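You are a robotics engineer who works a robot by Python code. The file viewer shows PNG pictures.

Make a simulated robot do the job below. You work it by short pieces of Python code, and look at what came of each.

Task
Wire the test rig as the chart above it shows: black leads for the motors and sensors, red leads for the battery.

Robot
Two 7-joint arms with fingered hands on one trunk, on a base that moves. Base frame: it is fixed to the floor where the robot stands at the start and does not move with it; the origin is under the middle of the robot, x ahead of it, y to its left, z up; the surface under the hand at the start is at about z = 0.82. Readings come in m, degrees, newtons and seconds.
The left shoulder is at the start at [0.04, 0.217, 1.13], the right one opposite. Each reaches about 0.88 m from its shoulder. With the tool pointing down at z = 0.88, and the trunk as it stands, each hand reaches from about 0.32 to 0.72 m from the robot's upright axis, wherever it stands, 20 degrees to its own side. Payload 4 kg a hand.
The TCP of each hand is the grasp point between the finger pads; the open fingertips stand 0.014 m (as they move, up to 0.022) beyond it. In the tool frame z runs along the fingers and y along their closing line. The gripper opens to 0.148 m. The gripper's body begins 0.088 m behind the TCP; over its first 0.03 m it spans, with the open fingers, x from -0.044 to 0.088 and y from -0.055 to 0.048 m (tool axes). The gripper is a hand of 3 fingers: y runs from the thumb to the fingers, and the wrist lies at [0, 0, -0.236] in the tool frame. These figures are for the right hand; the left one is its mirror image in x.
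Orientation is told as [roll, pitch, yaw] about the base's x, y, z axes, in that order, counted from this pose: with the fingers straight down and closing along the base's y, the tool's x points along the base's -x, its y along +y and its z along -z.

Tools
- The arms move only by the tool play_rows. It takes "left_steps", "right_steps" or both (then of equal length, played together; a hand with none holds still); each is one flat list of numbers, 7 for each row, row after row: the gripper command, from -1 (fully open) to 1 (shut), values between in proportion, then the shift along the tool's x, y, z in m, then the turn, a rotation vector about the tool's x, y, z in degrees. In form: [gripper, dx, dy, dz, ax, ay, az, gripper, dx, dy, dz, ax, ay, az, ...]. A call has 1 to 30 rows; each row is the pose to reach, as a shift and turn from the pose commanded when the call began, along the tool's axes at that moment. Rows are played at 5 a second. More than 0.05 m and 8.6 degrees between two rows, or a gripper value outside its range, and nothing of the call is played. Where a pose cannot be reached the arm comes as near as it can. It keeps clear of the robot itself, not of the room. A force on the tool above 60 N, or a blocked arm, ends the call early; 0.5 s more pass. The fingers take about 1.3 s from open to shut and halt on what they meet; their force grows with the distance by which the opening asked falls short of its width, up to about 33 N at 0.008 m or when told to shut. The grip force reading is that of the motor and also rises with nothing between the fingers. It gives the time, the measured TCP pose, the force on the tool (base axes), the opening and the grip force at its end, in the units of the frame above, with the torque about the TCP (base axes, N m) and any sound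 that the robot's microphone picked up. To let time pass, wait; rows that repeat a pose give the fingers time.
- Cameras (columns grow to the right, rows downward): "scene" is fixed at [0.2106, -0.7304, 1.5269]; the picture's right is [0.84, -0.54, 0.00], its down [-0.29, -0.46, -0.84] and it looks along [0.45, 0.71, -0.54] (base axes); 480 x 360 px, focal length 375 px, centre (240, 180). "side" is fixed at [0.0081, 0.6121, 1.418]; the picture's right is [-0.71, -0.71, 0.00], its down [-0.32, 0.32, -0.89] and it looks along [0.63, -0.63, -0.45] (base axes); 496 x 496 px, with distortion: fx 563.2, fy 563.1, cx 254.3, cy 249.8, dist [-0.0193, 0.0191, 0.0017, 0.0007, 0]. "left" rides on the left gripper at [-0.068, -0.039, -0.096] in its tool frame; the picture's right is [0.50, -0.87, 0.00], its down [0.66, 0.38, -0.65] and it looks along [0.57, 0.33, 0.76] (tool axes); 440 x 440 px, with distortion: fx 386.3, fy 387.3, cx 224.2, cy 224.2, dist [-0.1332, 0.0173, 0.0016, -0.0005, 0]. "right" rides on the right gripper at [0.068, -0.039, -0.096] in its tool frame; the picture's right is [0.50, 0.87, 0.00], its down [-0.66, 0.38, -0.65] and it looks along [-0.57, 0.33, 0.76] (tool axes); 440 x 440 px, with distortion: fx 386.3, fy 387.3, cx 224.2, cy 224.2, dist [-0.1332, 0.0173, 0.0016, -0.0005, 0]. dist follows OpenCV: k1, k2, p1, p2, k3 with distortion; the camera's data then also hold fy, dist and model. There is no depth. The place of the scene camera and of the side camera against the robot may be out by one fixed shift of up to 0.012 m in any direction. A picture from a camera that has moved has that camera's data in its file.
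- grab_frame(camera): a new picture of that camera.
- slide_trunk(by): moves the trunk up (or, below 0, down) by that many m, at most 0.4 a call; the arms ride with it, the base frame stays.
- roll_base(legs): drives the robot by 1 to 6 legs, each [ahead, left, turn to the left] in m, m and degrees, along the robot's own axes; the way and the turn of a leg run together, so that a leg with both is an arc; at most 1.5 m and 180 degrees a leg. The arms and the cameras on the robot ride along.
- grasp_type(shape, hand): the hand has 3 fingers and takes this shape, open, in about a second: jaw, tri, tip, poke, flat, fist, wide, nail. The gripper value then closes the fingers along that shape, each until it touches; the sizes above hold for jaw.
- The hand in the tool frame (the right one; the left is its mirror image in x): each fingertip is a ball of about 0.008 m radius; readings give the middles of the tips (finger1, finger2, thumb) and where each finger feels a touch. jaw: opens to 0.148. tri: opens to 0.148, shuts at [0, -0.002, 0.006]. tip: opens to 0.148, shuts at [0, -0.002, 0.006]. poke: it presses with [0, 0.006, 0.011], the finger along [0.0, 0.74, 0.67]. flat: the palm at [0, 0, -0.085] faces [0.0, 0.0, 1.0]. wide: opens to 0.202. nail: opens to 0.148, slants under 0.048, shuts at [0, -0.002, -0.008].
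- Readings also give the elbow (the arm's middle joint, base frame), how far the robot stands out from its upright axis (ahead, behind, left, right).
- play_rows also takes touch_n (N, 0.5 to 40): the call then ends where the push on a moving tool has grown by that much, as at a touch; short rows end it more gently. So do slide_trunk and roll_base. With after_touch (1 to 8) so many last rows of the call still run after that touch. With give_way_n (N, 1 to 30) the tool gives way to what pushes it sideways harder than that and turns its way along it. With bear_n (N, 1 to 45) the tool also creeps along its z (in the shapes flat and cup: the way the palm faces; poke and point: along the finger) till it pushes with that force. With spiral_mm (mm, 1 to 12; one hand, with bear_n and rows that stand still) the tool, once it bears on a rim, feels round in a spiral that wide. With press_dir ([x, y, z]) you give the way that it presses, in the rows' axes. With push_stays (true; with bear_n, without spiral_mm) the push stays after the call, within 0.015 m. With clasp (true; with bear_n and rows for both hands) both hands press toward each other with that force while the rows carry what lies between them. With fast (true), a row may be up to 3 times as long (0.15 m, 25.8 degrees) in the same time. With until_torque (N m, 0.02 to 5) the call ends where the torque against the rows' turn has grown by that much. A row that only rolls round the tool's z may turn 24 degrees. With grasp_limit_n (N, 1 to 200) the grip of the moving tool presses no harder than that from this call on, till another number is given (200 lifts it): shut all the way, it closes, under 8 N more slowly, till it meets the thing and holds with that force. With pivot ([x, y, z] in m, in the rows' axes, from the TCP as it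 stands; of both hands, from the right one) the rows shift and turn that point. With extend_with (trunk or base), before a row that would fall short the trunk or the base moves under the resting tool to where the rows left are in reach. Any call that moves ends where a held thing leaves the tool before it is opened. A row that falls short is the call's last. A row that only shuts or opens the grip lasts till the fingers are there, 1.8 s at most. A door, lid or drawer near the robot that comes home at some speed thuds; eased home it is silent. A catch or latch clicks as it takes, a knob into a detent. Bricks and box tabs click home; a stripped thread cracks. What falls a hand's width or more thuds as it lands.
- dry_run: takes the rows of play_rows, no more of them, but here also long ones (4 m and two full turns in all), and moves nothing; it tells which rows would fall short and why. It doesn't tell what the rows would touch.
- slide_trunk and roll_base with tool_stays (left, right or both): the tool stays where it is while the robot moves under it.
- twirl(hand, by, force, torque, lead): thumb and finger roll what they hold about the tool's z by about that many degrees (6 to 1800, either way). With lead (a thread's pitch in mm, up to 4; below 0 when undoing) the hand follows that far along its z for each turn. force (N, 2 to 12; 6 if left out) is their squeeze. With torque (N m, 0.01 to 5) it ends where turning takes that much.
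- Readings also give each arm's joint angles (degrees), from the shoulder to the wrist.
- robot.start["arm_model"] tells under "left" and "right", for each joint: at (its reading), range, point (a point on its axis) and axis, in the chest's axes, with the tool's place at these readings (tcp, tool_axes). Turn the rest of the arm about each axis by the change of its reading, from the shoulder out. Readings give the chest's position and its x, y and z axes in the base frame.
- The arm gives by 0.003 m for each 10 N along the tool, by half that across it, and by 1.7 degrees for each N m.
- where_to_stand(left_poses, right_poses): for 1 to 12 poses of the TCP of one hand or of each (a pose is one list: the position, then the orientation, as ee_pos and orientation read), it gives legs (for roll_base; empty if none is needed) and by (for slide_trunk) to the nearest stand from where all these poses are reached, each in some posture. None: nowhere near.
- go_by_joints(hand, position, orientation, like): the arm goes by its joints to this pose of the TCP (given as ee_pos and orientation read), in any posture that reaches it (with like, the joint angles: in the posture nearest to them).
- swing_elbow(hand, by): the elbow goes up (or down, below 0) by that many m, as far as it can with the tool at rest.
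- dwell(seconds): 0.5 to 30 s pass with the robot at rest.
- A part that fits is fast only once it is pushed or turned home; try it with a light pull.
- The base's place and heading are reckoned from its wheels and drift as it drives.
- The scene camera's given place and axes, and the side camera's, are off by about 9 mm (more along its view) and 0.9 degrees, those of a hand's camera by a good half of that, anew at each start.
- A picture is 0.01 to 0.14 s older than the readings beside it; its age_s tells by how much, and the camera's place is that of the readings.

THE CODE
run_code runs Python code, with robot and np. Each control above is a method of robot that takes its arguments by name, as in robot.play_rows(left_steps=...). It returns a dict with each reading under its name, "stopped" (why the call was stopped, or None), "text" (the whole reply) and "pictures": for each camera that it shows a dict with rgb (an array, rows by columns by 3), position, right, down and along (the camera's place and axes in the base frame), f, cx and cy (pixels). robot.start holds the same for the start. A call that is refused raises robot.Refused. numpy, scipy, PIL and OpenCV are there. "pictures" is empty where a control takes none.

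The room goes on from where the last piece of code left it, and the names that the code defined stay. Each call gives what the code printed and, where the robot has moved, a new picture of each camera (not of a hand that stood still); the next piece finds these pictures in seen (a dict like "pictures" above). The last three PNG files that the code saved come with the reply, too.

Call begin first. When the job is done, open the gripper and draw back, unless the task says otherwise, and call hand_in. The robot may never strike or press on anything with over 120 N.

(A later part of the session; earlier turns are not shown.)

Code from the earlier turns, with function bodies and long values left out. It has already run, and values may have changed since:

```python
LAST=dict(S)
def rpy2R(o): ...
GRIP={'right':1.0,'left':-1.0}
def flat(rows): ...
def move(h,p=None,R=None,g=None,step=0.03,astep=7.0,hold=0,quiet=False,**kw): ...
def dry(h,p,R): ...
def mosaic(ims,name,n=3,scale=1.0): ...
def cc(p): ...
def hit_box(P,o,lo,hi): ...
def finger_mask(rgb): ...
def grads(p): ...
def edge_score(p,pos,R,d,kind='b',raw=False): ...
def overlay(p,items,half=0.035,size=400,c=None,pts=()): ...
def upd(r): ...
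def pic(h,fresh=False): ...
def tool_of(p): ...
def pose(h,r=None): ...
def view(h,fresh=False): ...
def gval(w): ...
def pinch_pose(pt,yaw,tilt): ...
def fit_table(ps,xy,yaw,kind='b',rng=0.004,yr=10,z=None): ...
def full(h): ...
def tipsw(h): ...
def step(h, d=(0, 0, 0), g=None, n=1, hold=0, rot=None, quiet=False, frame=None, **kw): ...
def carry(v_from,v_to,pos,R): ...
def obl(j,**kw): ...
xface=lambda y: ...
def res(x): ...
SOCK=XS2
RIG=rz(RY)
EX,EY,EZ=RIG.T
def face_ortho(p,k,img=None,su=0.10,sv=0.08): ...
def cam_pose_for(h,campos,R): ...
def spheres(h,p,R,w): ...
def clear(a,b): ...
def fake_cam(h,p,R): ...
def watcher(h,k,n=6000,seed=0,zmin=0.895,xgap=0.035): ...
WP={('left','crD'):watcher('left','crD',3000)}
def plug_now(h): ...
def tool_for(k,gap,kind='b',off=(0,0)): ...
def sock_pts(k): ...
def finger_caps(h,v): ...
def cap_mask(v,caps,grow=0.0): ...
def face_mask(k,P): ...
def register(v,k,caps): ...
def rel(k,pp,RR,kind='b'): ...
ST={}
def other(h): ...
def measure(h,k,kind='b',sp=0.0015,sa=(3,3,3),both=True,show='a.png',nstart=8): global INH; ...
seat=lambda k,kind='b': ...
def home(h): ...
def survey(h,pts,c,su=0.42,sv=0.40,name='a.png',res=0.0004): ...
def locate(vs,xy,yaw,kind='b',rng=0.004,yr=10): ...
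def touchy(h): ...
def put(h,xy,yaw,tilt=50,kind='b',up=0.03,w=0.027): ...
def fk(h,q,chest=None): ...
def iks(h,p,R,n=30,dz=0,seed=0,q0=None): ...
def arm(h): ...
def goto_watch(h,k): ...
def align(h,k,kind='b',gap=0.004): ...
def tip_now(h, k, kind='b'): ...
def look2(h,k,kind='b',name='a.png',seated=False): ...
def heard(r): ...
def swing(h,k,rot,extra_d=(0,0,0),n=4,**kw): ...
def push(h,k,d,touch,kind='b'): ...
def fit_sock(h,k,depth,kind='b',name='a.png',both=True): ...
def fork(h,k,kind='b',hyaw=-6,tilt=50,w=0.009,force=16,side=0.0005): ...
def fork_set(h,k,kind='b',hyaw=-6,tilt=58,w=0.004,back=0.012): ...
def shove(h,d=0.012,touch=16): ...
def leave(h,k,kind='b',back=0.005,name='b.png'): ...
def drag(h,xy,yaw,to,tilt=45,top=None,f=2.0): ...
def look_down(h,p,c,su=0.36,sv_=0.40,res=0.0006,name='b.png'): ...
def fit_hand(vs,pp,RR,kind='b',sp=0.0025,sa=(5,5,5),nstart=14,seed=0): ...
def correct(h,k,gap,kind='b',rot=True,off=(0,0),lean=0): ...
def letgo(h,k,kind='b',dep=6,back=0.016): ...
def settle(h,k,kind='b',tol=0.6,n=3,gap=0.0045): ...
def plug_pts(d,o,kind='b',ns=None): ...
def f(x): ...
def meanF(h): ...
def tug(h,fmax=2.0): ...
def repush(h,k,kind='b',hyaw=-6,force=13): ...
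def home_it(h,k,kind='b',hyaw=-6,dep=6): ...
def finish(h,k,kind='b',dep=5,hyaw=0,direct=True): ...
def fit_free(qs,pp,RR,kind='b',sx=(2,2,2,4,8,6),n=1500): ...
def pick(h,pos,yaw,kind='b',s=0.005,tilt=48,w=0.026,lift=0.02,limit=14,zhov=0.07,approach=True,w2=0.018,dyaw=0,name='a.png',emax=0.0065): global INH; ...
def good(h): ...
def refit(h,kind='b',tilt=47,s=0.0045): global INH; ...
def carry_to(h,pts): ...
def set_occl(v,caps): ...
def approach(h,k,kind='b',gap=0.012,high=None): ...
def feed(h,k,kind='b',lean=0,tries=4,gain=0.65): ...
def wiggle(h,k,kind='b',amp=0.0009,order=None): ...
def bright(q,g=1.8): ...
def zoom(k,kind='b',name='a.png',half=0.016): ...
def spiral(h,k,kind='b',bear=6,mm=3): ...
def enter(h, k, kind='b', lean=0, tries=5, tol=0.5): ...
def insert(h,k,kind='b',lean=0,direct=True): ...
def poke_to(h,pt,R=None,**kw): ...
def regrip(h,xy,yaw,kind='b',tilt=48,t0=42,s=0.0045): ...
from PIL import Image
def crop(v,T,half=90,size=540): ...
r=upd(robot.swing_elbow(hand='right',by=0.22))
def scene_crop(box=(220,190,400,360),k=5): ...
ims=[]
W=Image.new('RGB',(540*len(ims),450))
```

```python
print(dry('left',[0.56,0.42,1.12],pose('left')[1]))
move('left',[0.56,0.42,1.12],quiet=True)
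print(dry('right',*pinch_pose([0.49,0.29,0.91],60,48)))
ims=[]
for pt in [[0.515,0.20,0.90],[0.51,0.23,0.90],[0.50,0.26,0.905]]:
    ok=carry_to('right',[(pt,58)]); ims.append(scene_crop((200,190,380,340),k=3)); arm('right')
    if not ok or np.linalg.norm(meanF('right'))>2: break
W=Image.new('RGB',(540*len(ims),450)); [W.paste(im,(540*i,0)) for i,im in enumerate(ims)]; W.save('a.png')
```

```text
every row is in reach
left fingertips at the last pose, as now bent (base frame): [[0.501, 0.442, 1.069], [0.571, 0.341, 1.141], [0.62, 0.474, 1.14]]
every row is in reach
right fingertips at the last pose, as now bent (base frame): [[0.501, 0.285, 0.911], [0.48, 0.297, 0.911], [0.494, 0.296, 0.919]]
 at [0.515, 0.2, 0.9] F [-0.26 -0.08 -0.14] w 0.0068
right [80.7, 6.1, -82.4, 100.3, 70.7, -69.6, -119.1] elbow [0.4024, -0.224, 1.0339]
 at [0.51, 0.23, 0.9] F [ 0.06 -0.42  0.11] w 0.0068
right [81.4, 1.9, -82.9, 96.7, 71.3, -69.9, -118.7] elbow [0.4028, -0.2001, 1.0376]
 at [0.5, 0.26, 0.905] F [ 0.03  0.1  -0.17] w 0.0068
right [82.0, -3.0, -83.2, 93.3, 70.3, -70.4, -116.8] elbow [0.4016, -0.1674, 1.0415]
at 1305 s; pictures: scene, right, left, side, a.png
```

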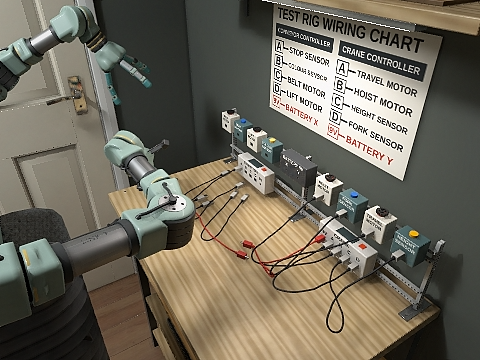

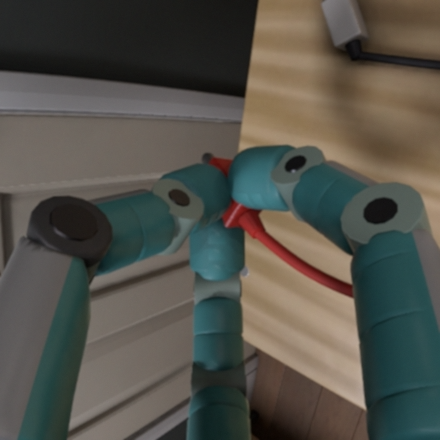

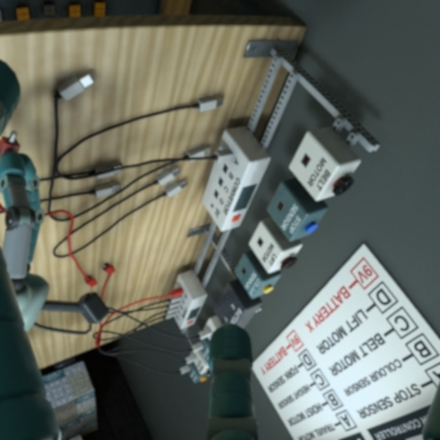

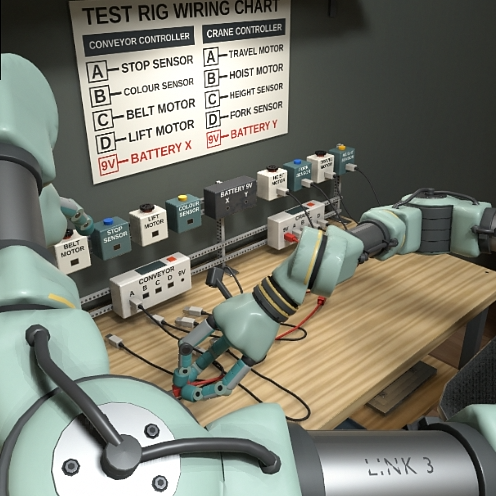

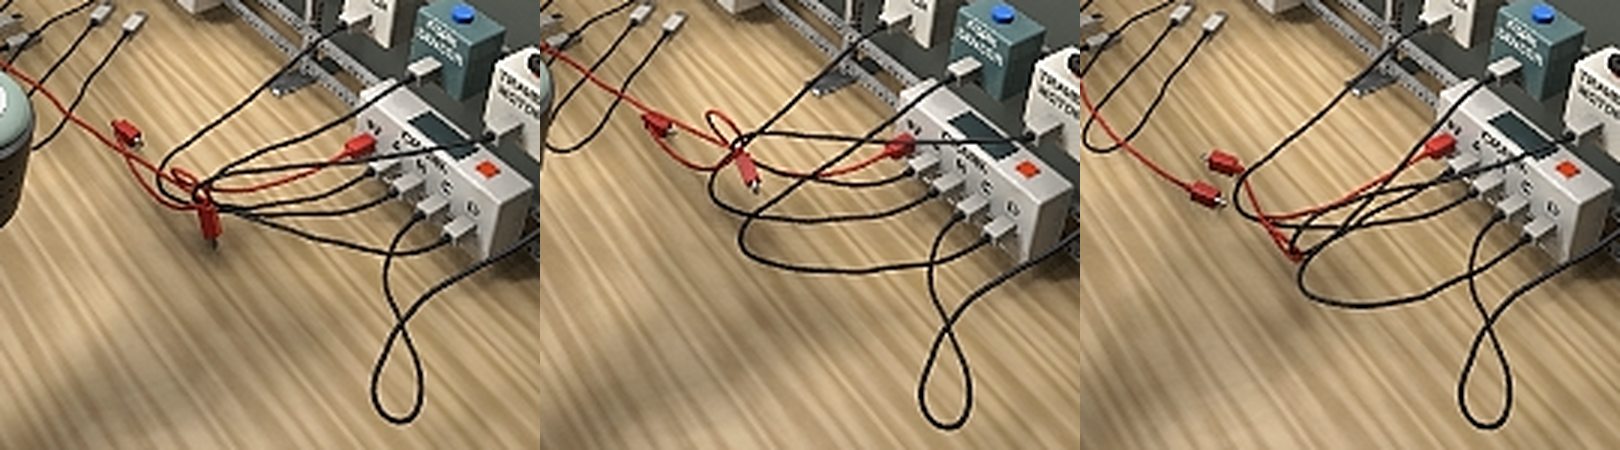

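```python
path=[([0.50,0.18,1.0],50),([0.50,0.05,1.08],35),([0.50,-0.12,1.10],15),([0.50,-0.28,1.04],-10),([0.51,-0.40,0.93],-25)]
for pt,yw in path:
    t=dry('right',*pinch_pose(pt,yw,48))
    if 'every row is in reach' not in t: print(t); break
    ok=carry_to('right',[(pt,yw)]); arm('right')
    if not ok: break
```

```text
at [0.5, 0.18, 1.0] F [-0.21 -0.1  -0.21] w 0.0068
right [95.0, 6.8, -79.5, 106.2, 83.2, -81.5, -102.1] elbow [0.403, -0.232, 1.1224]
 at [0.5, 0.05, 1.08] F [-0.22 -0.1  -0.27] w 0.0068
right [109.7, 22.2, -79.5, 117.9, 97.5, -90.2, -86.4] elbow [0.3672, -0.3255, 1.2073]
 at [0.5, -0.12, 1.1] F [-0.1   0.13 -0.58] w 0.0068
right [117.5, 42.0, -83.4, 127.5, 105.9, -99.0, -75.8] elbow [0.2967, -0.4372, 1.2217]
 at [0.5, -0.28, 1.04] F [-0.2   0.11  0.04] w 0.0068
right [116.0, 58.9, -93.3, 134.8, 99.8, -109.2, -60.3] elbow [0.2332, -0.5128, 1.1785]
 at [0.51, -0.4, 0.93] F [ 0.28 -0.03 -0.24] w 0.0068
right [99.9, 71.4, -97.9, 131.8, 77.8, -103.2, -60.0] elbow [0.1822, -0.5518, 1.1043]
at 1341 s; pictures: scene, right, side
```

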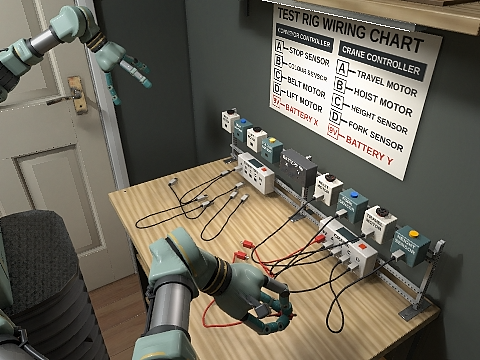

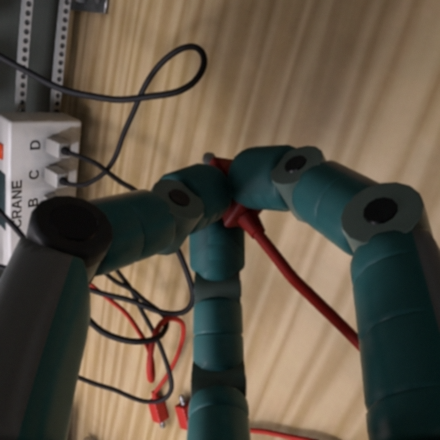

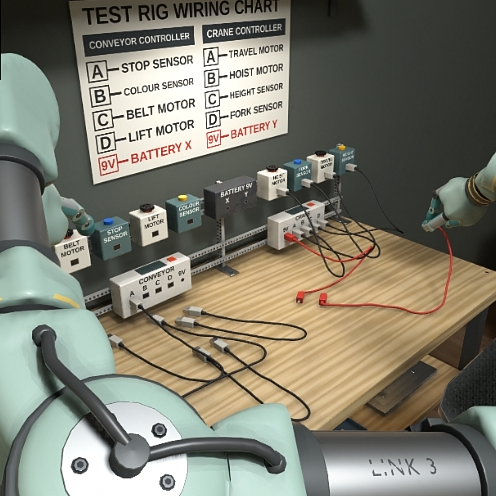

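```python
path=[([0.48,-0.48,1.04],-30),([0.52,-0.46,0.90],-35)]
for pt,yw in path:
    t=dry('right',*pinch_pose(pt,yw,48))
    if 'every row is in reach' not in t: print(t); break
    ok=carry_to('right',[(pt,yw)]); arm('right')
    if not ok: break
else:
    put('right',(0.53,-0.45),-35,tilt=47,up=0.04)
    home('left')
    sv=survey('right',[[0.52,-0.40,1.02],[0.56,-0.24,1.04]],(0.58,-0.24),0.4,0.5,res=0.0005,name='a.png')
```

```text
at [0.48, -0.48, 1.04] F [-0.22  0.3  -0.08] w 0.0068
right [112.8, 79.5, -88.8, 125.3, 97.4, -113.0, -72.9] elbow [0.1321, -0.5712, 1.1234]
 at [0.52, -0.46, 0.9] F [ 0.21 -0.38  0.12] w 0.0068
right [96.6, 72.5, -100.5, 123.5, 72.4, -101.0, -58.0] elbow [0.1765, -0.5553, 1.0956]
 put [-0.3512 -2.296   2.7062] right_touch: [[0.0068, 0.0062, 0.0047], [-0.007, 0.0048, 0.0045], [-0.0001, 0.0007, 0.0067]]
at 1371 s; pictures: scene, right, left, side, a.png
```

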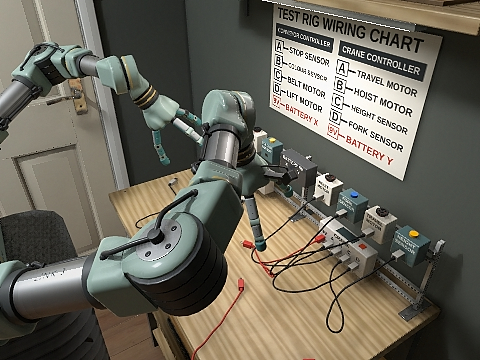

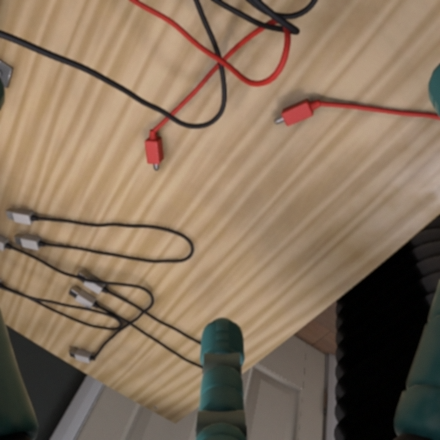

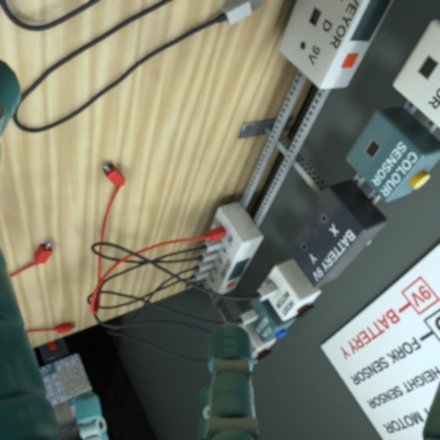

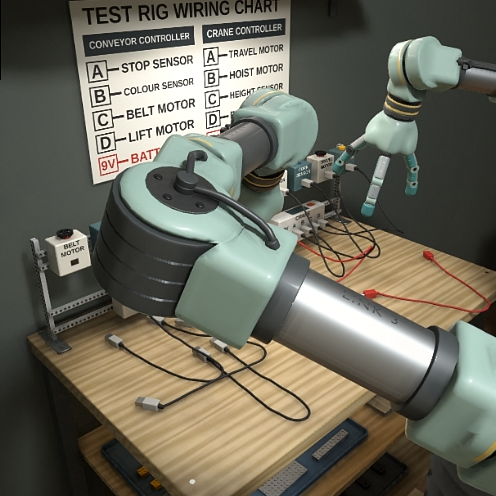

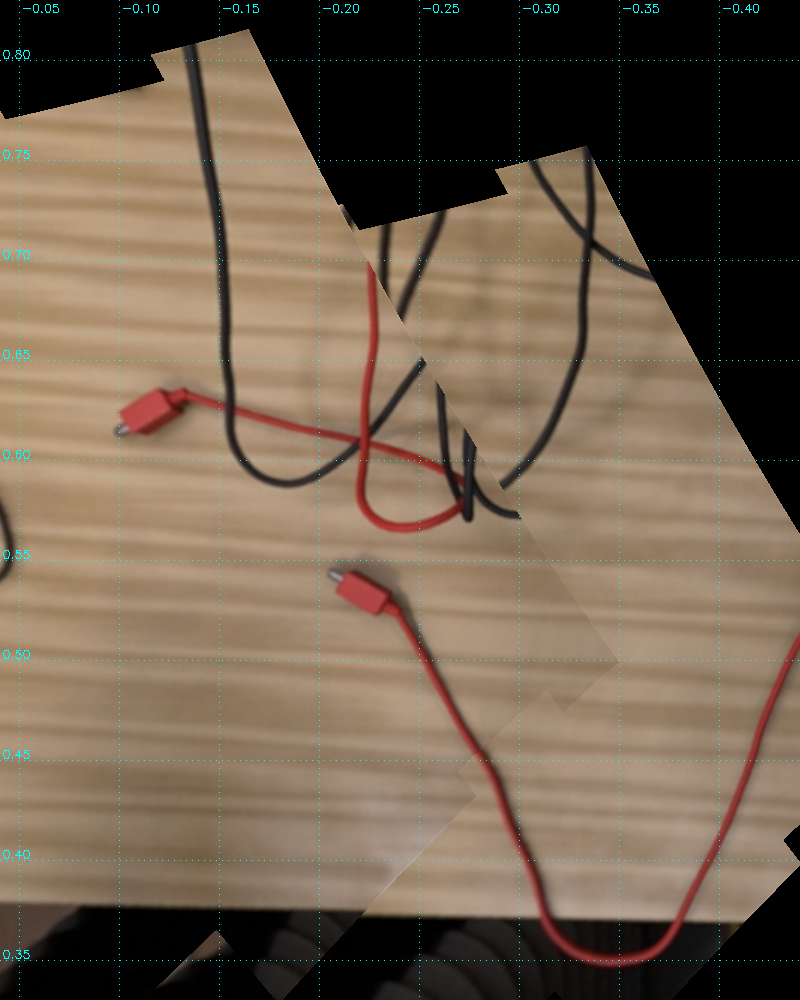

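```python
home('right')
sv=survey('left',[[0.66,0.27,0.99],[0.66,0.14,0.99],[0.52,0.30,0.99],[0.52,0.14,0.99]],(0.60,0.12),0.44,0.44,res=0.0004,name='a.png')
```

```text
at 1383 s; pictures: scene, right, left, side, a.png
```

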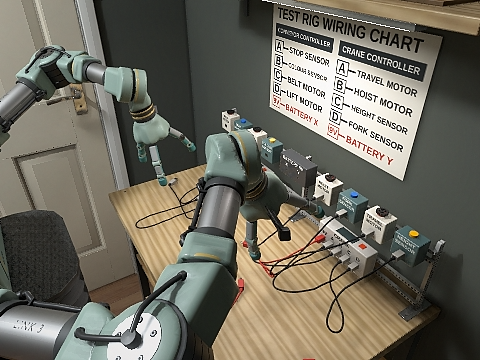

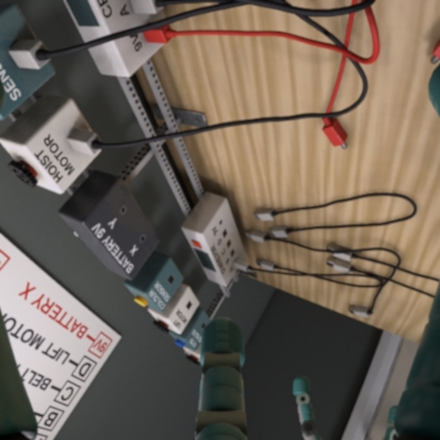

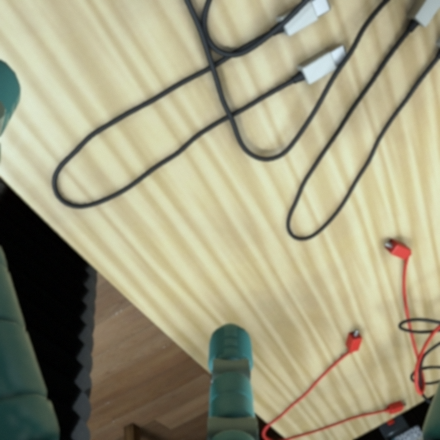

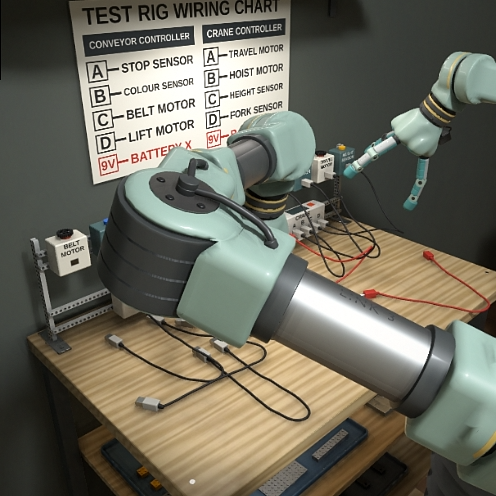

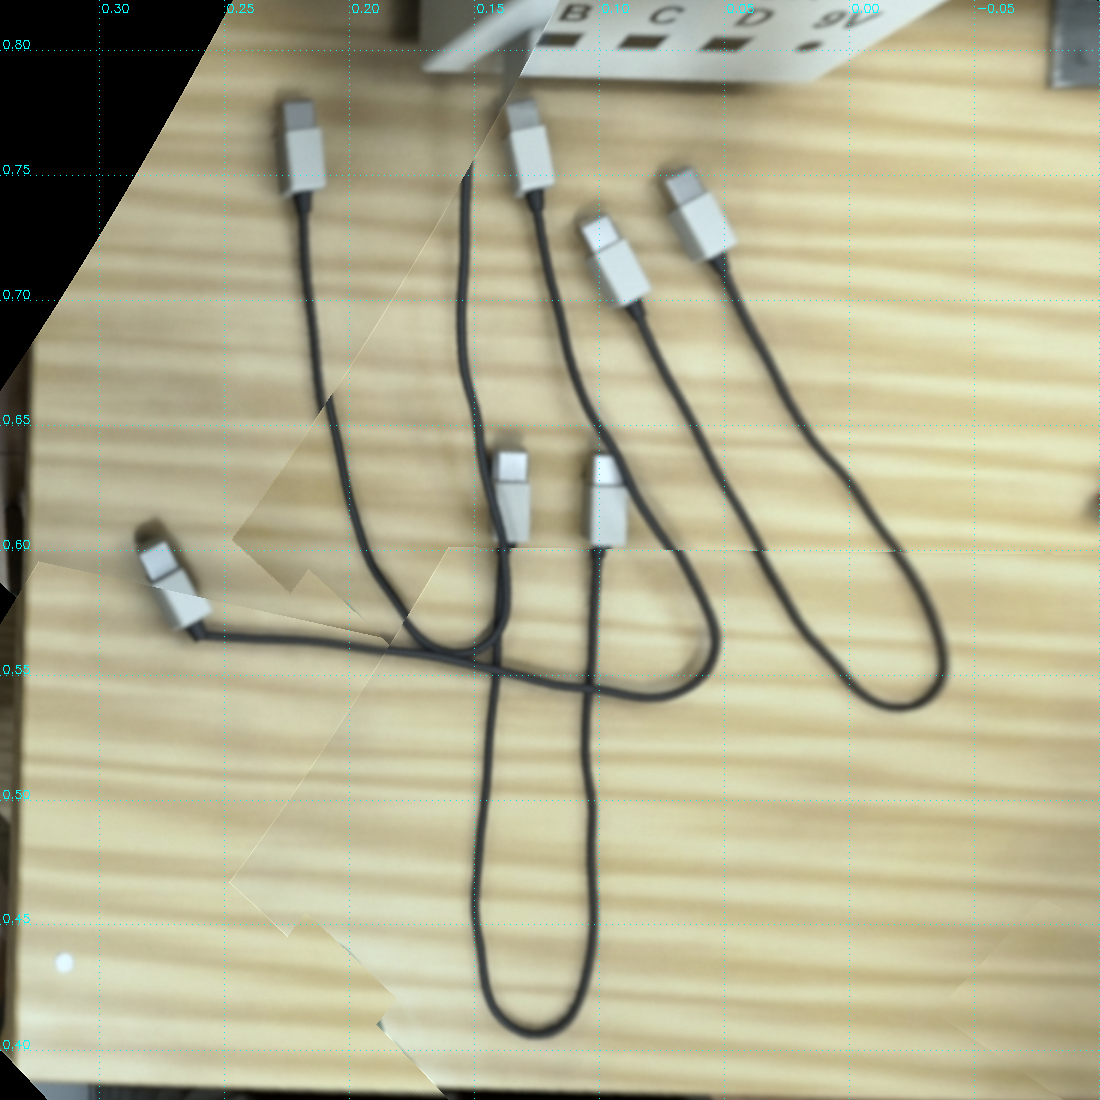

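```python
pos,yaw,vv=locate(sv,(0.760,0.128),10,'b',0.005,12)
step('left',g=gval(0.025),hold=4,quiet=True)
move('left',*pinch_pose([0.70,0.115,0.96],yaw+8,47),quiet=True)
ok=pick('left',pos,yaw,'b',s=0.004,tilt=47,w=0.024,limit=16,dyaw=8,lift=0.008)
print(ok,good('left')); arm('left')
```

```text
located [0.7432 0.1269 0.8267] 7.9 1123 2
 located [0.7438 0.1274 0.8267] 10.9 353 1
 located [0.7432 0.1277 0.8267] 11.4 423 1
 pinch in plug frame [3.6 1.5 1. ] left_touch: [[-0.0153, 0.0135, 0.0152], [0.0153, 0.0131, 0.0139], -]
 down2 left_touch: [[-0.0141, 0.014, 0.0114], [0.0142, 0.014, 0.0104], -] F 3.53 dz 0.00036750000000000004
 held w 0.0066 15.8 [[-0.012, 0.0048, 0.0052], [0.0127, 0.0055, 0.0044], [-0.0007, -0.004, 0.0038]] left_touch: [[-0.0072, 0.0055, 0.0044], [0.0071, 0.005, 0.0055], [-0.0004, -0.0001, 0.0063]]
 in hand 286.8 [-0.1, 1.8, 0.1, -1.7, -0.8, 4.0] tips in plug [ 3.7 -0.3  3.8]
True True
left [90.5, 14.9, -106.7, 70.7, 68.6, -78.4, -68.1] elbow [0.3988, 0.2825, 1.0799]
at 1406 s; pictures: scene, left, side, a.png
```

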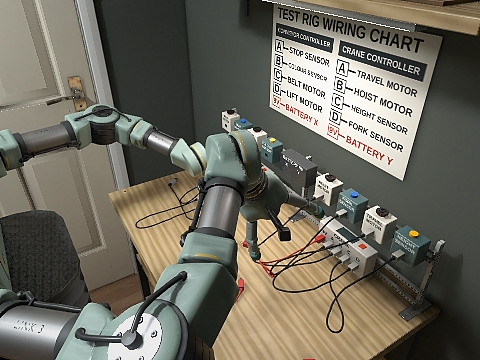

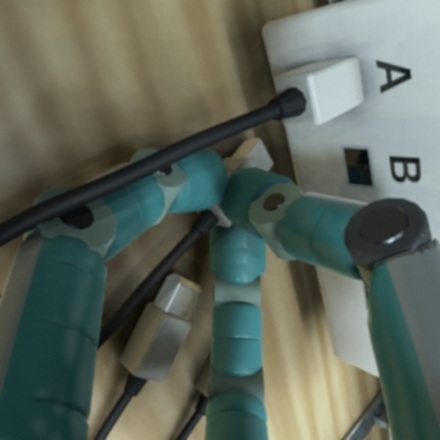

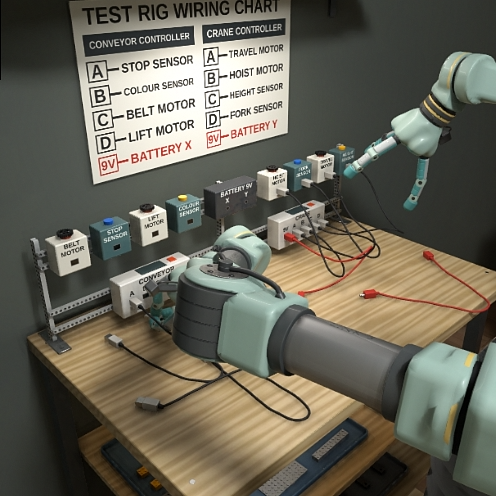

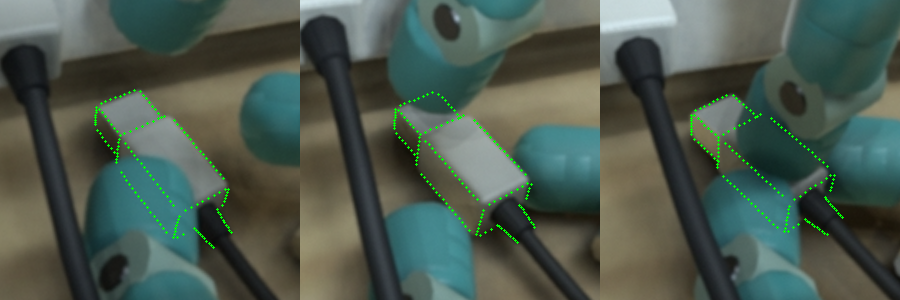

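```python
ok=carry_to('left',[([0.725,0.113,0.848],17),([0.705,0.112,0.89],10),([0.705,0.128,0.895],2)])
print(ok,good('left'),LAST['left_fingertips']); refit('left','b')
print(WP.keys()); print(dry('right',*WP[('right','cvB')]))
```

```text
at [0.725, 0.113, 0.848] F [-0.13  0.14 -0.01] w 0.0066
 at [0.705, 0.112, 0.89] F [-0.08  0.1  -0.24] w 0.0066
 at [0.705, 0.128, 0.895] F [-0.02  0.04 -0.08] w 0.0066
True True [[-0.012, 0.0048, 0.0052], [0.0127, 0.0055, 0.0044], [-0.0002, -0.0036, 0.0028]]
 in hand 299.3 [0.5, -0.1, -0.1, -1.1, -0.5, 0.0] tips in plug [ 3.7 -0.3  3.8]
dict_keys([('left', 'crD'), ('left', 'crC'), ('left', 'crB'), ('left', 'crA'), ('left', 'cr9'), ('right', 'cvA'), ('right', 'cvB'), ('left', 'fork'), ('left', 'height'), ('left', 'travel'), ('left', 'hoist')])
every row is in reach
right fingertips at the last pose, as now bent (base frame): [[0.596, 0.0, 0.919], [0.662, 0.067, 1.026], [0.735, -0.02, 0.941]]
at 1413 s; pictures: scene, left, side
```

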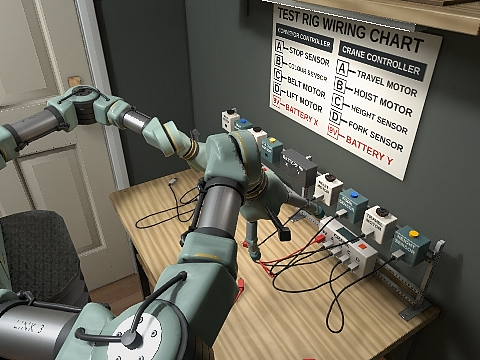

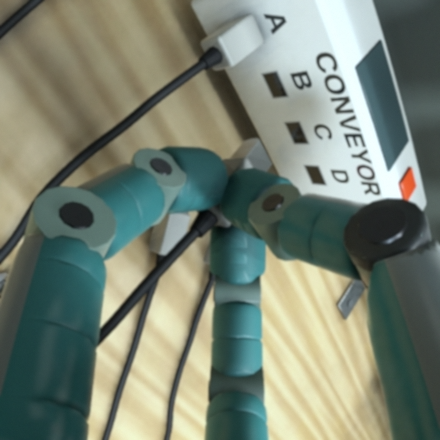

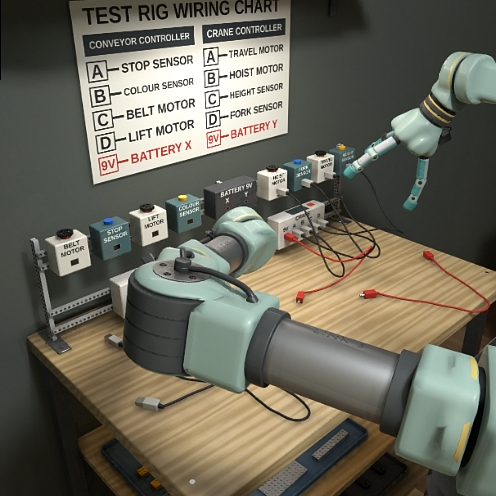

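```python
move('right',[0.60,-0.15,1.05],quiet=True)
ok=insert('left','cvB','b',lean=3,direct=False); print(ok)
```

```text
ncc [0.91, 0.85] sh [[0.3, 1.5, -0.9], [-0.4, -0.2, -1.1]] fit [(488.1, [1.1, -1.0, -2.2, 0.2, 1.4, -0.3]), (488.1, [1.1, -1.0, -2.2, 0.2, 1.4, -0.3])]
 tip [-10.61  -1.14  -2.47] ang [-0.2  1.4 -0.6]
 ncc [0.82, 0.83] sh [[0.3, -0.3, 0.5], [-0.4, -0.2, -1.1]] fit [(473.1, [0.4, 0.2, 0.0, 0.6, 0.3, 0.1]), (473.0, [0.4, 0.2, 0.1, 0.6, 0.2, 0.2])]
 tip [-4.33 -0.42 -1.16] ang [0.6 0.3 0.4]
 ncc [0.86, 0.84] sh [[-0.4, 0.2, -0.4], [-0.4, -0.2, -1.1]] fit [(466.1, [-0.6, 0.5, 0.6, 0.2, 0.2, 0.2]), (466.1, [-0.6, 0.5, 0.6, 0.2, 0.2, 0.2])]
 tip [-3.5  -0.26  0.28] ang [0.8 0.7 3.7]
 entry 0 [3.1 0.6 0.3] stopped 0.0071
 ncc [0.83, 0.82] sh [[0.2, 0.1, 0.2], [-0.3, -0.3, -1.2]] fit [(465.1, [-0.1, -0.4, -0.3, 0.2, 0.8, -0.7]), (465.1, [-0.1, -0.4, -0.3, 0.1, 0.8, -0.7])]
 tip [-4.65 -0.59 -0.38] ang [1.1 1.5 3. ]
 ncc [0.85, 0.82] sh [[-0.1, 0.3, -0.3], [-0.3, -0.3, -1.2]] fit [(469.6, [0.1, 0.3, -0.2, 0.1, -0.1, 0.7]), (469.5, [0.2, 0.3, -0.2, 0.1, -0.1, 0.7])]
 tip [-4.44  0.37 -0.25] ang [1.1 1.4 3.8]
 entry 1 [ 3.3  0.7 -0.2] stopped 0.0055
 fed to [ 3.3  0.7 -0.2] [-3.4, -0.4, 0.2] left_touch: [[-0.0071, 0.005, 0.0053], [0.0074, 0.0052, 0.0055], [-0.0002, 0.001, 0.006]]
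 let go [-0.1, 0.0, 0.1] None
 in socket: depth 10.2 pitch -1.7 yaw 2.3 roll 1.6 ncc [0.9, 0.86]
 fork set [0.2, 0.4, -0.6] 0.0 [[-0.0096, 0.0047, 0.0059], [0.0089, 0.0046, 0.006], [-0.0007, -0.0101, 0.006]] None
 shove [15.  -1.6 -0.1] [-0.3, -0.9, 0.2]  [] [[-0.0096, 0.0047, 0.0059], [0.0089, 0.0046, 0.006], [-0.0007, -0.0101, 0.006]] None
 shove [3.2 1.6 1.5] [-1.9, -0.7, 0.4]  [] [[-0.0081, 0.005, 0.0058], [0.0089, 0.0046, 0.006], [-0.0007, -0.0101, 0.006]] None
False
at 1446 s; pictures: scene, right, left, side, a.png, b.png
```

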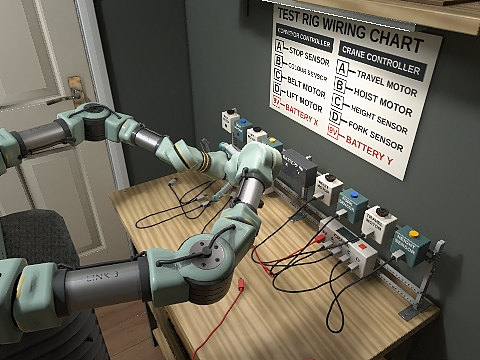

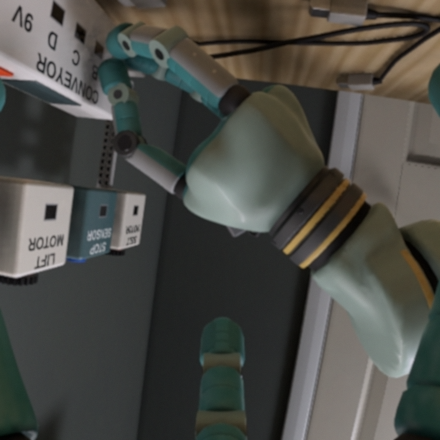

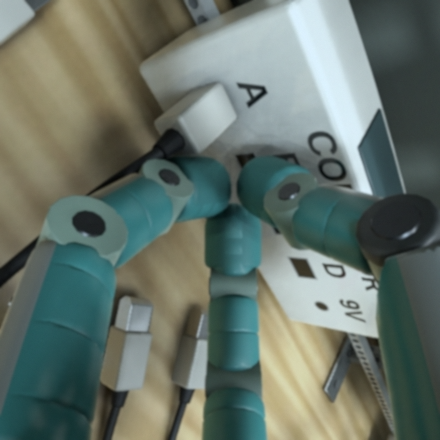

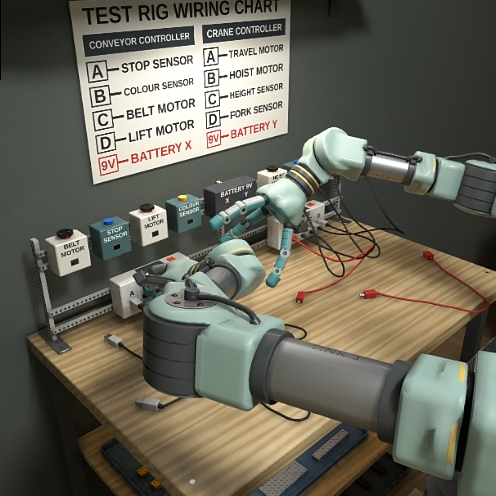

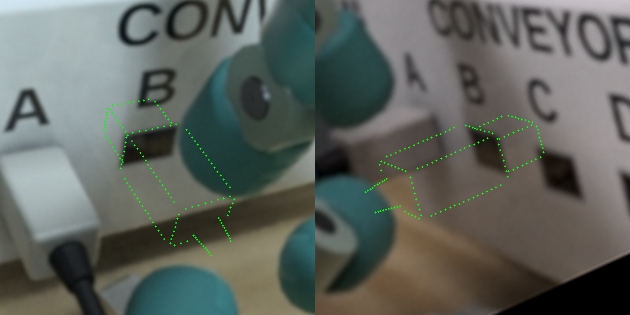

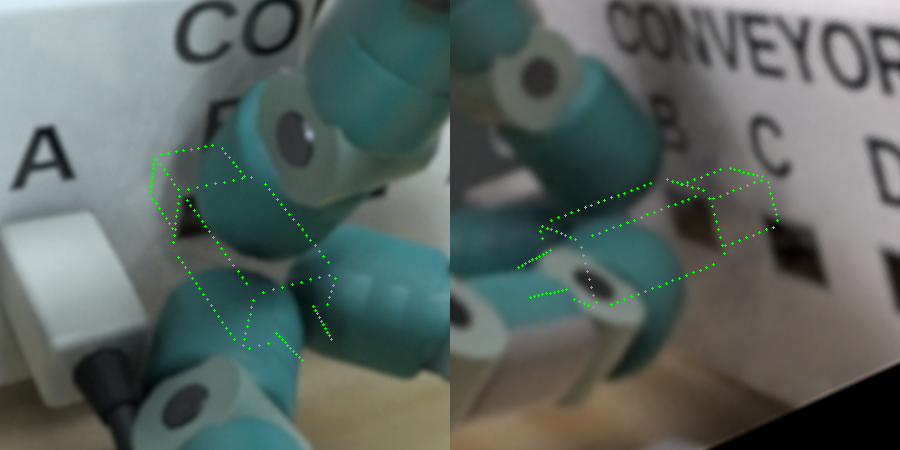

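```python
step('left',-EX*0.02,n=5,hold=1,quiet=True)
step('left',-EX*0.012+EZ*0.002,g=gval(0.04),n=3,hold=3,quiet=True)
for k in ['cvA','cvB','cvC','cvD','cv9']: print(k,SOCK[k], RIG.T@(SOCK[k]-SOCK['cvA'])*1000)
vs=[view('left'),view('right',True)]; caps=finger_caps('left',vs[0]); qs=[register(v,'cvB',caps+[(SOCK['cvA'],SOCK['cvA']-EX*0.04,0.01)]) for v in vs]
mosaic([overlay(bright(q),[],0.022,550,c=(SOCK['cvB']+SOCK['cvC'])/2,pts=[(sock_pts(k),(255,0,0)) for k in ['cvB','cvC']]) for q in qs],'a.png',2)
```

```text
cvA [0.784  0.16   0.8701] [0. 0. 0.]
cvB [0.7833 0.132  0.8701] [  0.0261 -27.9806  -0.0204]
cvC [0.7826 0.1041 0.8701] [  0.03   -55.9608  -0.0441]
cvD [0.7818 0.0761 0.8701] [ -0.0282 -83.9224  -0.0391]
cv9 [0.7811 0.0482 0.8701] [  -0.0079 -111.8879   -0.0745]
at 1449 s; pictures: scene, left, side, a.png
```

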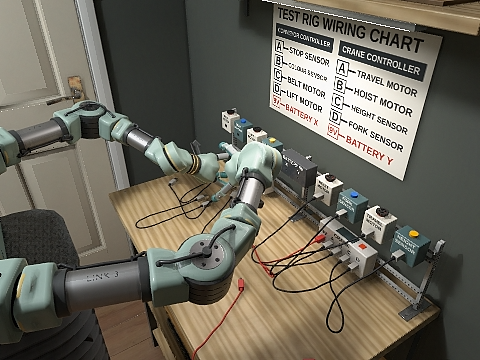

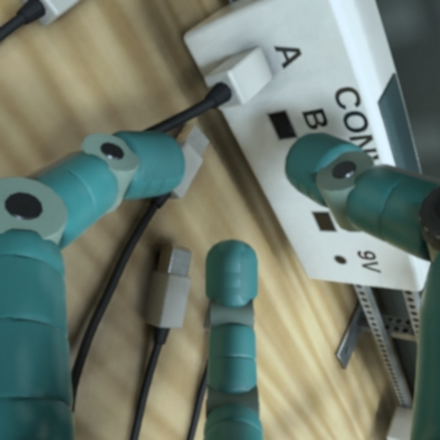

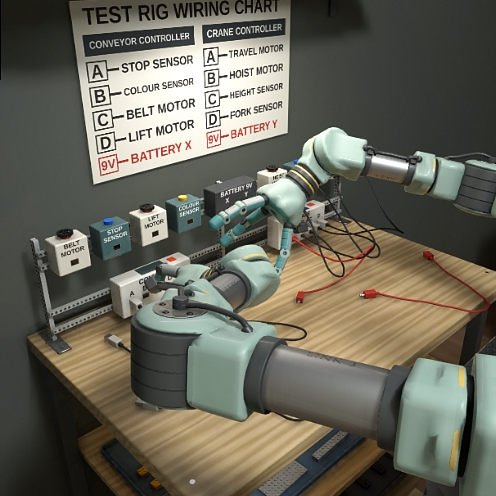

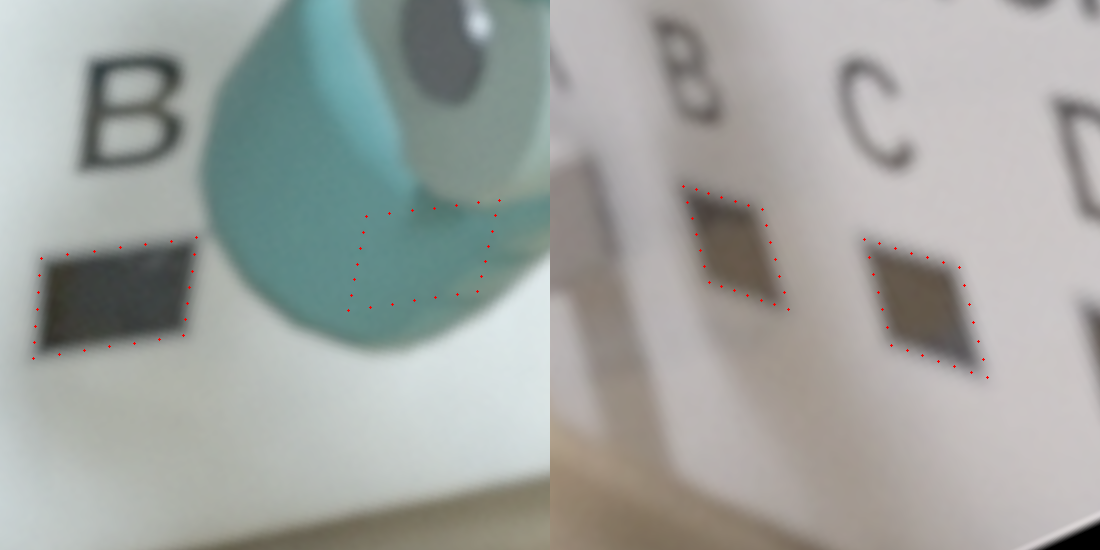

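```python
zoom('cvB','b','a.png',0.018)
print(ST['e'],ST['a'],[ (q['position']-SOCK['cvB']).round(3) for q in ST['qs']])
```

```text
[-4.4378  0.3741 -0.2498] [1.098  1.3708 3.8059] [array([-0.095,  0.067,  0.104]), array([-0.141, -0.249,  0.094])]
at 1449 s; pictures: a.png
```

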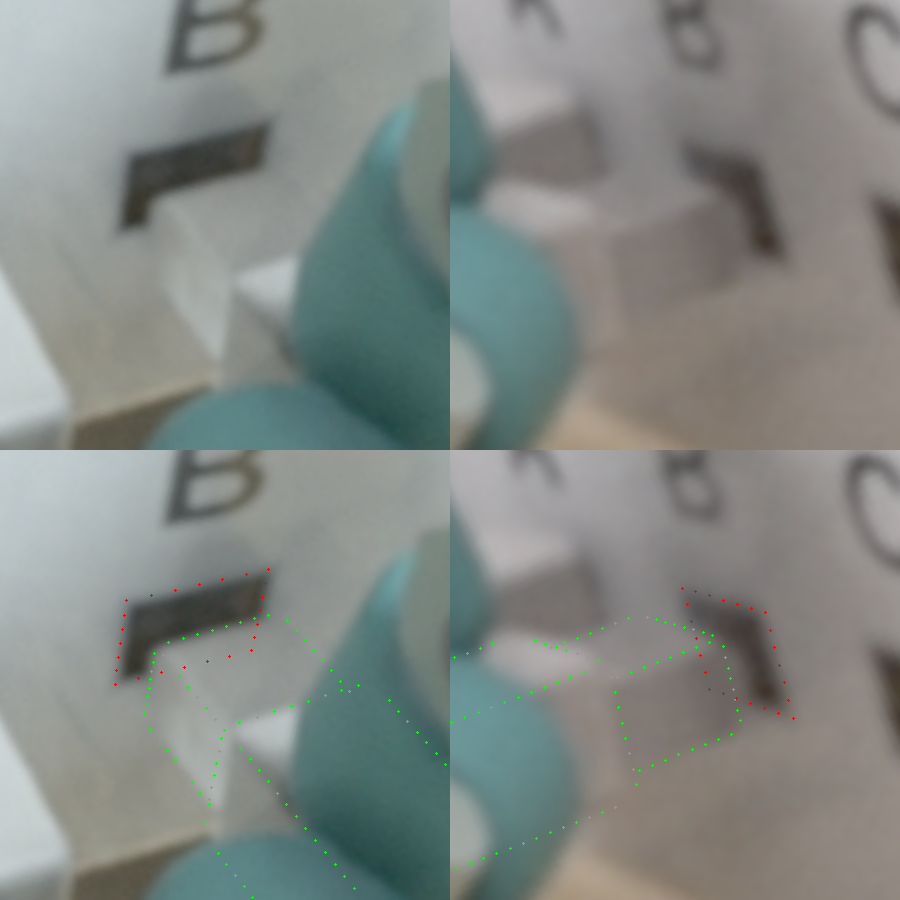

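```python
def enter(h,k,kind='b',lean=0,tries=5,tol=0.5,bias=(0,0)):
    bias=np.array(bias,float)
    def nudge(gain,ln=0,rot=False):
        e=ST['e']/1000
        correct(h,k,0.0042,kind,rot=rot,lean=ln,off=(e[1]*(1-gain),e[2]*(1-gain))); measure(h,k,kind,sp=0.001,sa=(2.5,2.5,2.5),show=None,nstart=5)
    def ms(): measure(h,k,kind,sp=0.001,sa=(2,2,2),show=None,nstart=5)
    if lean: nudge(0.7,lean)
    for j in range(3):
        if max(abs(ST['e'][1:]))<0.9 and ST['e'][0]>-6: break
        nudge(0.55 if max(abs(ST['e'][1:]))<1.3 else 0.8)
    ST['miss']=[]
    for i in range(tries):
        for j in range(4):
            e=ST['e'].copy(); e[1:]-=bias
            if e[0]>-2.8 and max(abs(e[1:]))<(0.33 if j<3 else 0.45): break
            dx=max(0,-1.6-e[0]) if e[0]<-1.2 else -1.6-e[0]
            step(h,(EX*dx-0.6*(EY*e[1]+EZ*e[2]))/1000,n=3,hold=2,quiet=True); ms()
        ST['off']=ST['tp']-(pose(h)[0]+np.array(LAST[h+'_ee_pos']))/2
        e=ST['e'].copy(); e[1:]-=bias; e/=1000; g=-e[0]
        R_=rpy2R(LAST[h+'_orientation']); lat=-(EY*e[1]+EZ*e[2])*0.4
        xs=np.arange(0.0006,g+0.0062,0.0006)
        rows=[[GRIP[h],*(R_.T@(EX*x+lat*min(1,x/0.0012))),0,0,0] for x in xs]
        r=upd(robot.play_rows(**{h+'_steps':flat(rows)},touch_n=3)); t=tip_now(h,k,kind)
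        print(' entry',i,t.round(1),'stopped' if r['stopped'] else '',LAST[h+'_width'],LAST[h+'_contact_force'])
        if r['stopped'] and 'left the tool' in r['stopped']: print(r['stopped']); return -1
        if not r['stopped'] or t[0]>4.6: break
        measure(h,k,kind,sp=0.0015,show=None,nstart=6); ST['miss'].append((ST['qs'],ST['p'],ST['R'],ST['e'].copy())); print(' pressed',meanF(h))
        if ST['e'][0]>3.8: break
        step(h,-EX*(0.003+max(0,t[0])/1000),n=5,hold=2,quiet=True); measure(h,k,kind,show=None,nstart=6)
        if not good(h): print('grip went shallow'); return 0
        if abs(ST['a'][0])>2 or abs(ST['a'][1])>3.5: nudge(0.7,lean,True)
    else: return 0
    if not r['stopped']: r=step(h,EX*0.004,n=6,touch_n=5,quiet=True)
    t=tip_now(h,k,kind); print(' fed to',t.round(1),LAST[h+'_contact_force'],touchy(h)); return t[0]
def insert(h,k,kind='b',lean=0,direct=True,tries=4,bias=(0,0)):
    goto_watch(other(h),k)
    if not approach(h,k,kind): return False
    measure(h,k,kind,0.0025,(5,5,5),show=None,nstart=14); ims=ST['im']
    if min(q['ncc'] for q in ST['qs'])<0.4: print('unsure'); mosaic(ims,'a.png',2); return False
    correct(h,k,0.0045,kind); measure(h,k,kind,show=None); ims=ims+ST['im']
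    dep=enter(h,k,kind,lean,tries=tries,bias=bias); mosaic(ims,'a.png',4,0.5)
    if dep<4.4: look2(h,k,kind,name='b.png'); return False
    return finish(h,k,kind,dep,hyaw=2*lean,direct=direct)
step('left',-EX*0.02+EZ*0.05,n=6,quiet=True)
move('right',[0.60,-0.15,1.05],quiet=True); home('right')
sv=survey('left',[[0.68,0.24,0.97],[0.68,0.15,0.97]],(0.69,0.12),0.22,0.22,res=0.00025,name='a.png')
```

```text
at 1460 s; pictures: scene, right, left, side, a.png
```

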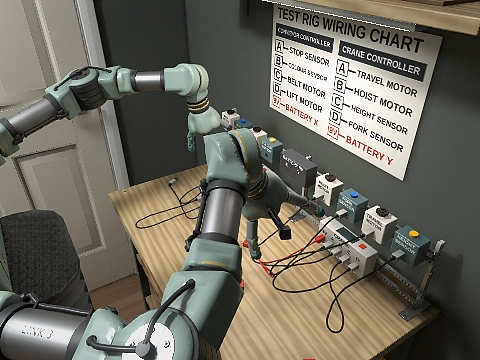

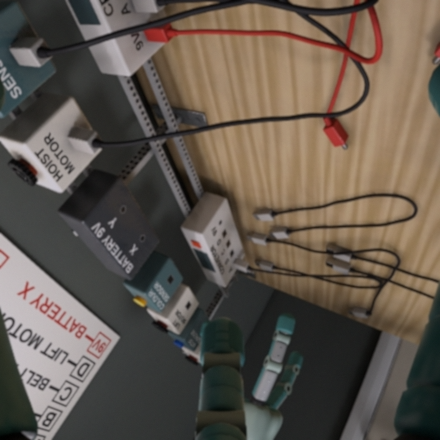

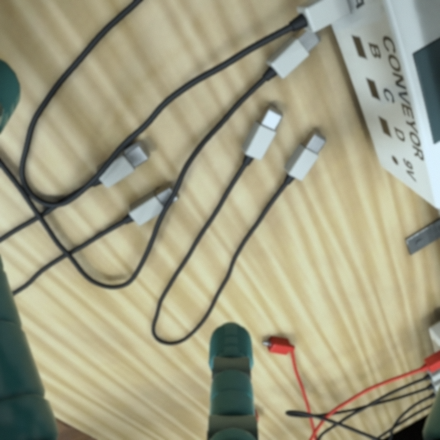

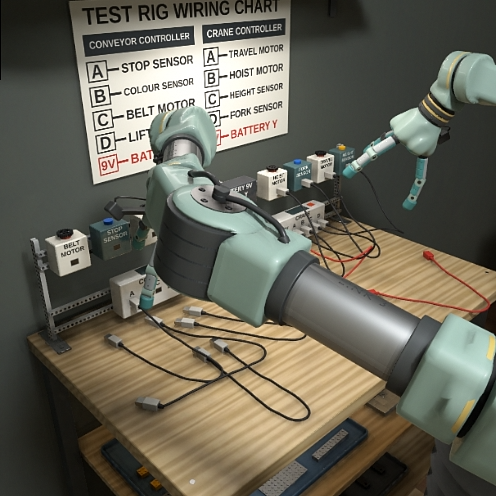

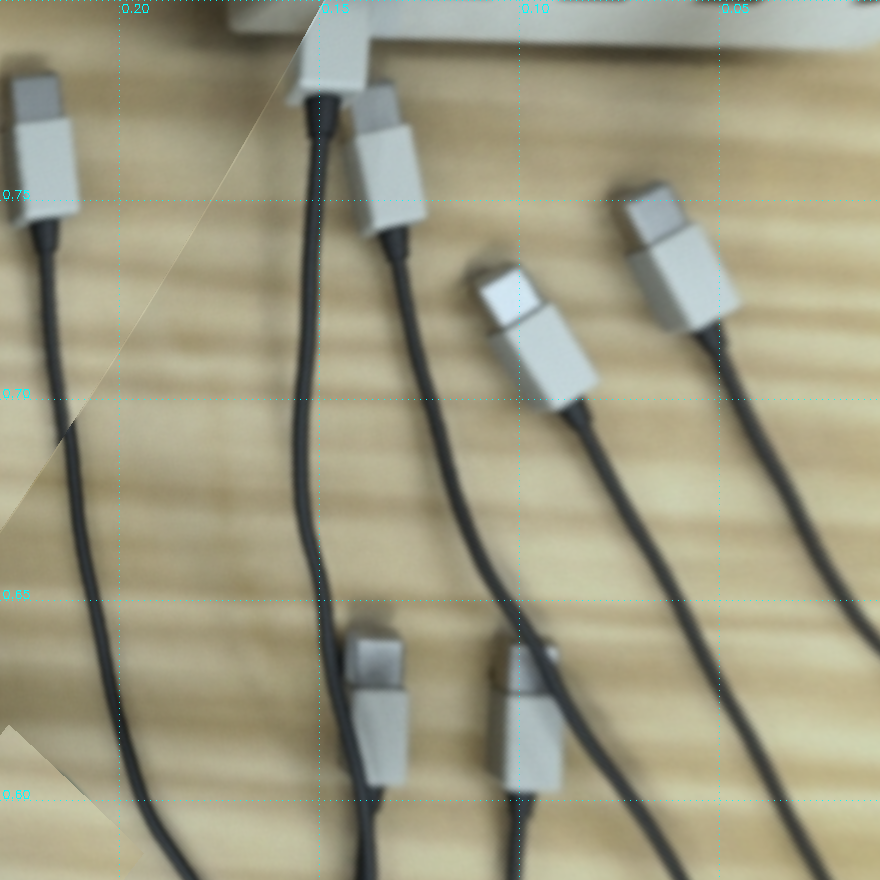

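```python
pos,yaw,vv=locate(sv,(0.759,0.135),10,'b',0.005,12)
step('left',g=gval(0.024),hold=4,quiet=True)
move('left',*pinch_pose([0.70,0.115,0.95],yaw+10,47),quiet=True)
move('left',*pinch_pose([0.728,pos[1]-0.013,0.89],yaw+10,47),step=0.01,quiet=True,hold=1)
move('left',*pinch_pose([pos[0]+0.002,pos[1]-0.011,0.849],yaw+10,47),step=0.006,quiet=True,touch_n=4)
ok=pick('left',pos,yaw,'b',s=0.0045,tilt=47,w=0.024,limit=18,dyaw=10,lift=0.008,approach=False)
print(ok,good('left')); arm('left')
```

```text
located [0.7423 0.1321 0.8267] 11.4 1085 2
 located [0.743  0.131  0.8267] 11.6 353 1
 located [0.7426 0.133  0.8267] 12.4 422 1
 pinch in plug frame [ 2.9 -0.4  1.4] left_touch: [[-0.0141, 0.0141, 0.0142], [0.0147, 0.0126, 0.0155], -]
 down2 left_touch: [[-0.0136, 0.0131, 0.011], [0.0112, 0.0121, 0.013], -] F 2.97 dz 0.0005074999999999999
 held w 0.0081 18.4 [[-0.0131, 0.0051, 0.0049], [0.0126, 0.0039, 0.0052], [0.0001, -0.0021, 0.0018]] left_touch: [[-0.0071, 0.004, 0.006], [0.0057, 0.005, 0.0042], [-0.0005, 0.0009, 0.0057]]
 in hand 297.6 [-0.0, 3.6, 0.1, -1.5, -1.0, 6.5] tips in plug [ 4.7 -0.2  4.3]
True False
left [94.2, 11.8, -114.7, 68.2, 73.9, -76.6, -63.0] elbow [0.4019, 0.2631, 1.0986]
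at 1484 s; pictures: scene, left, side, a.png
```

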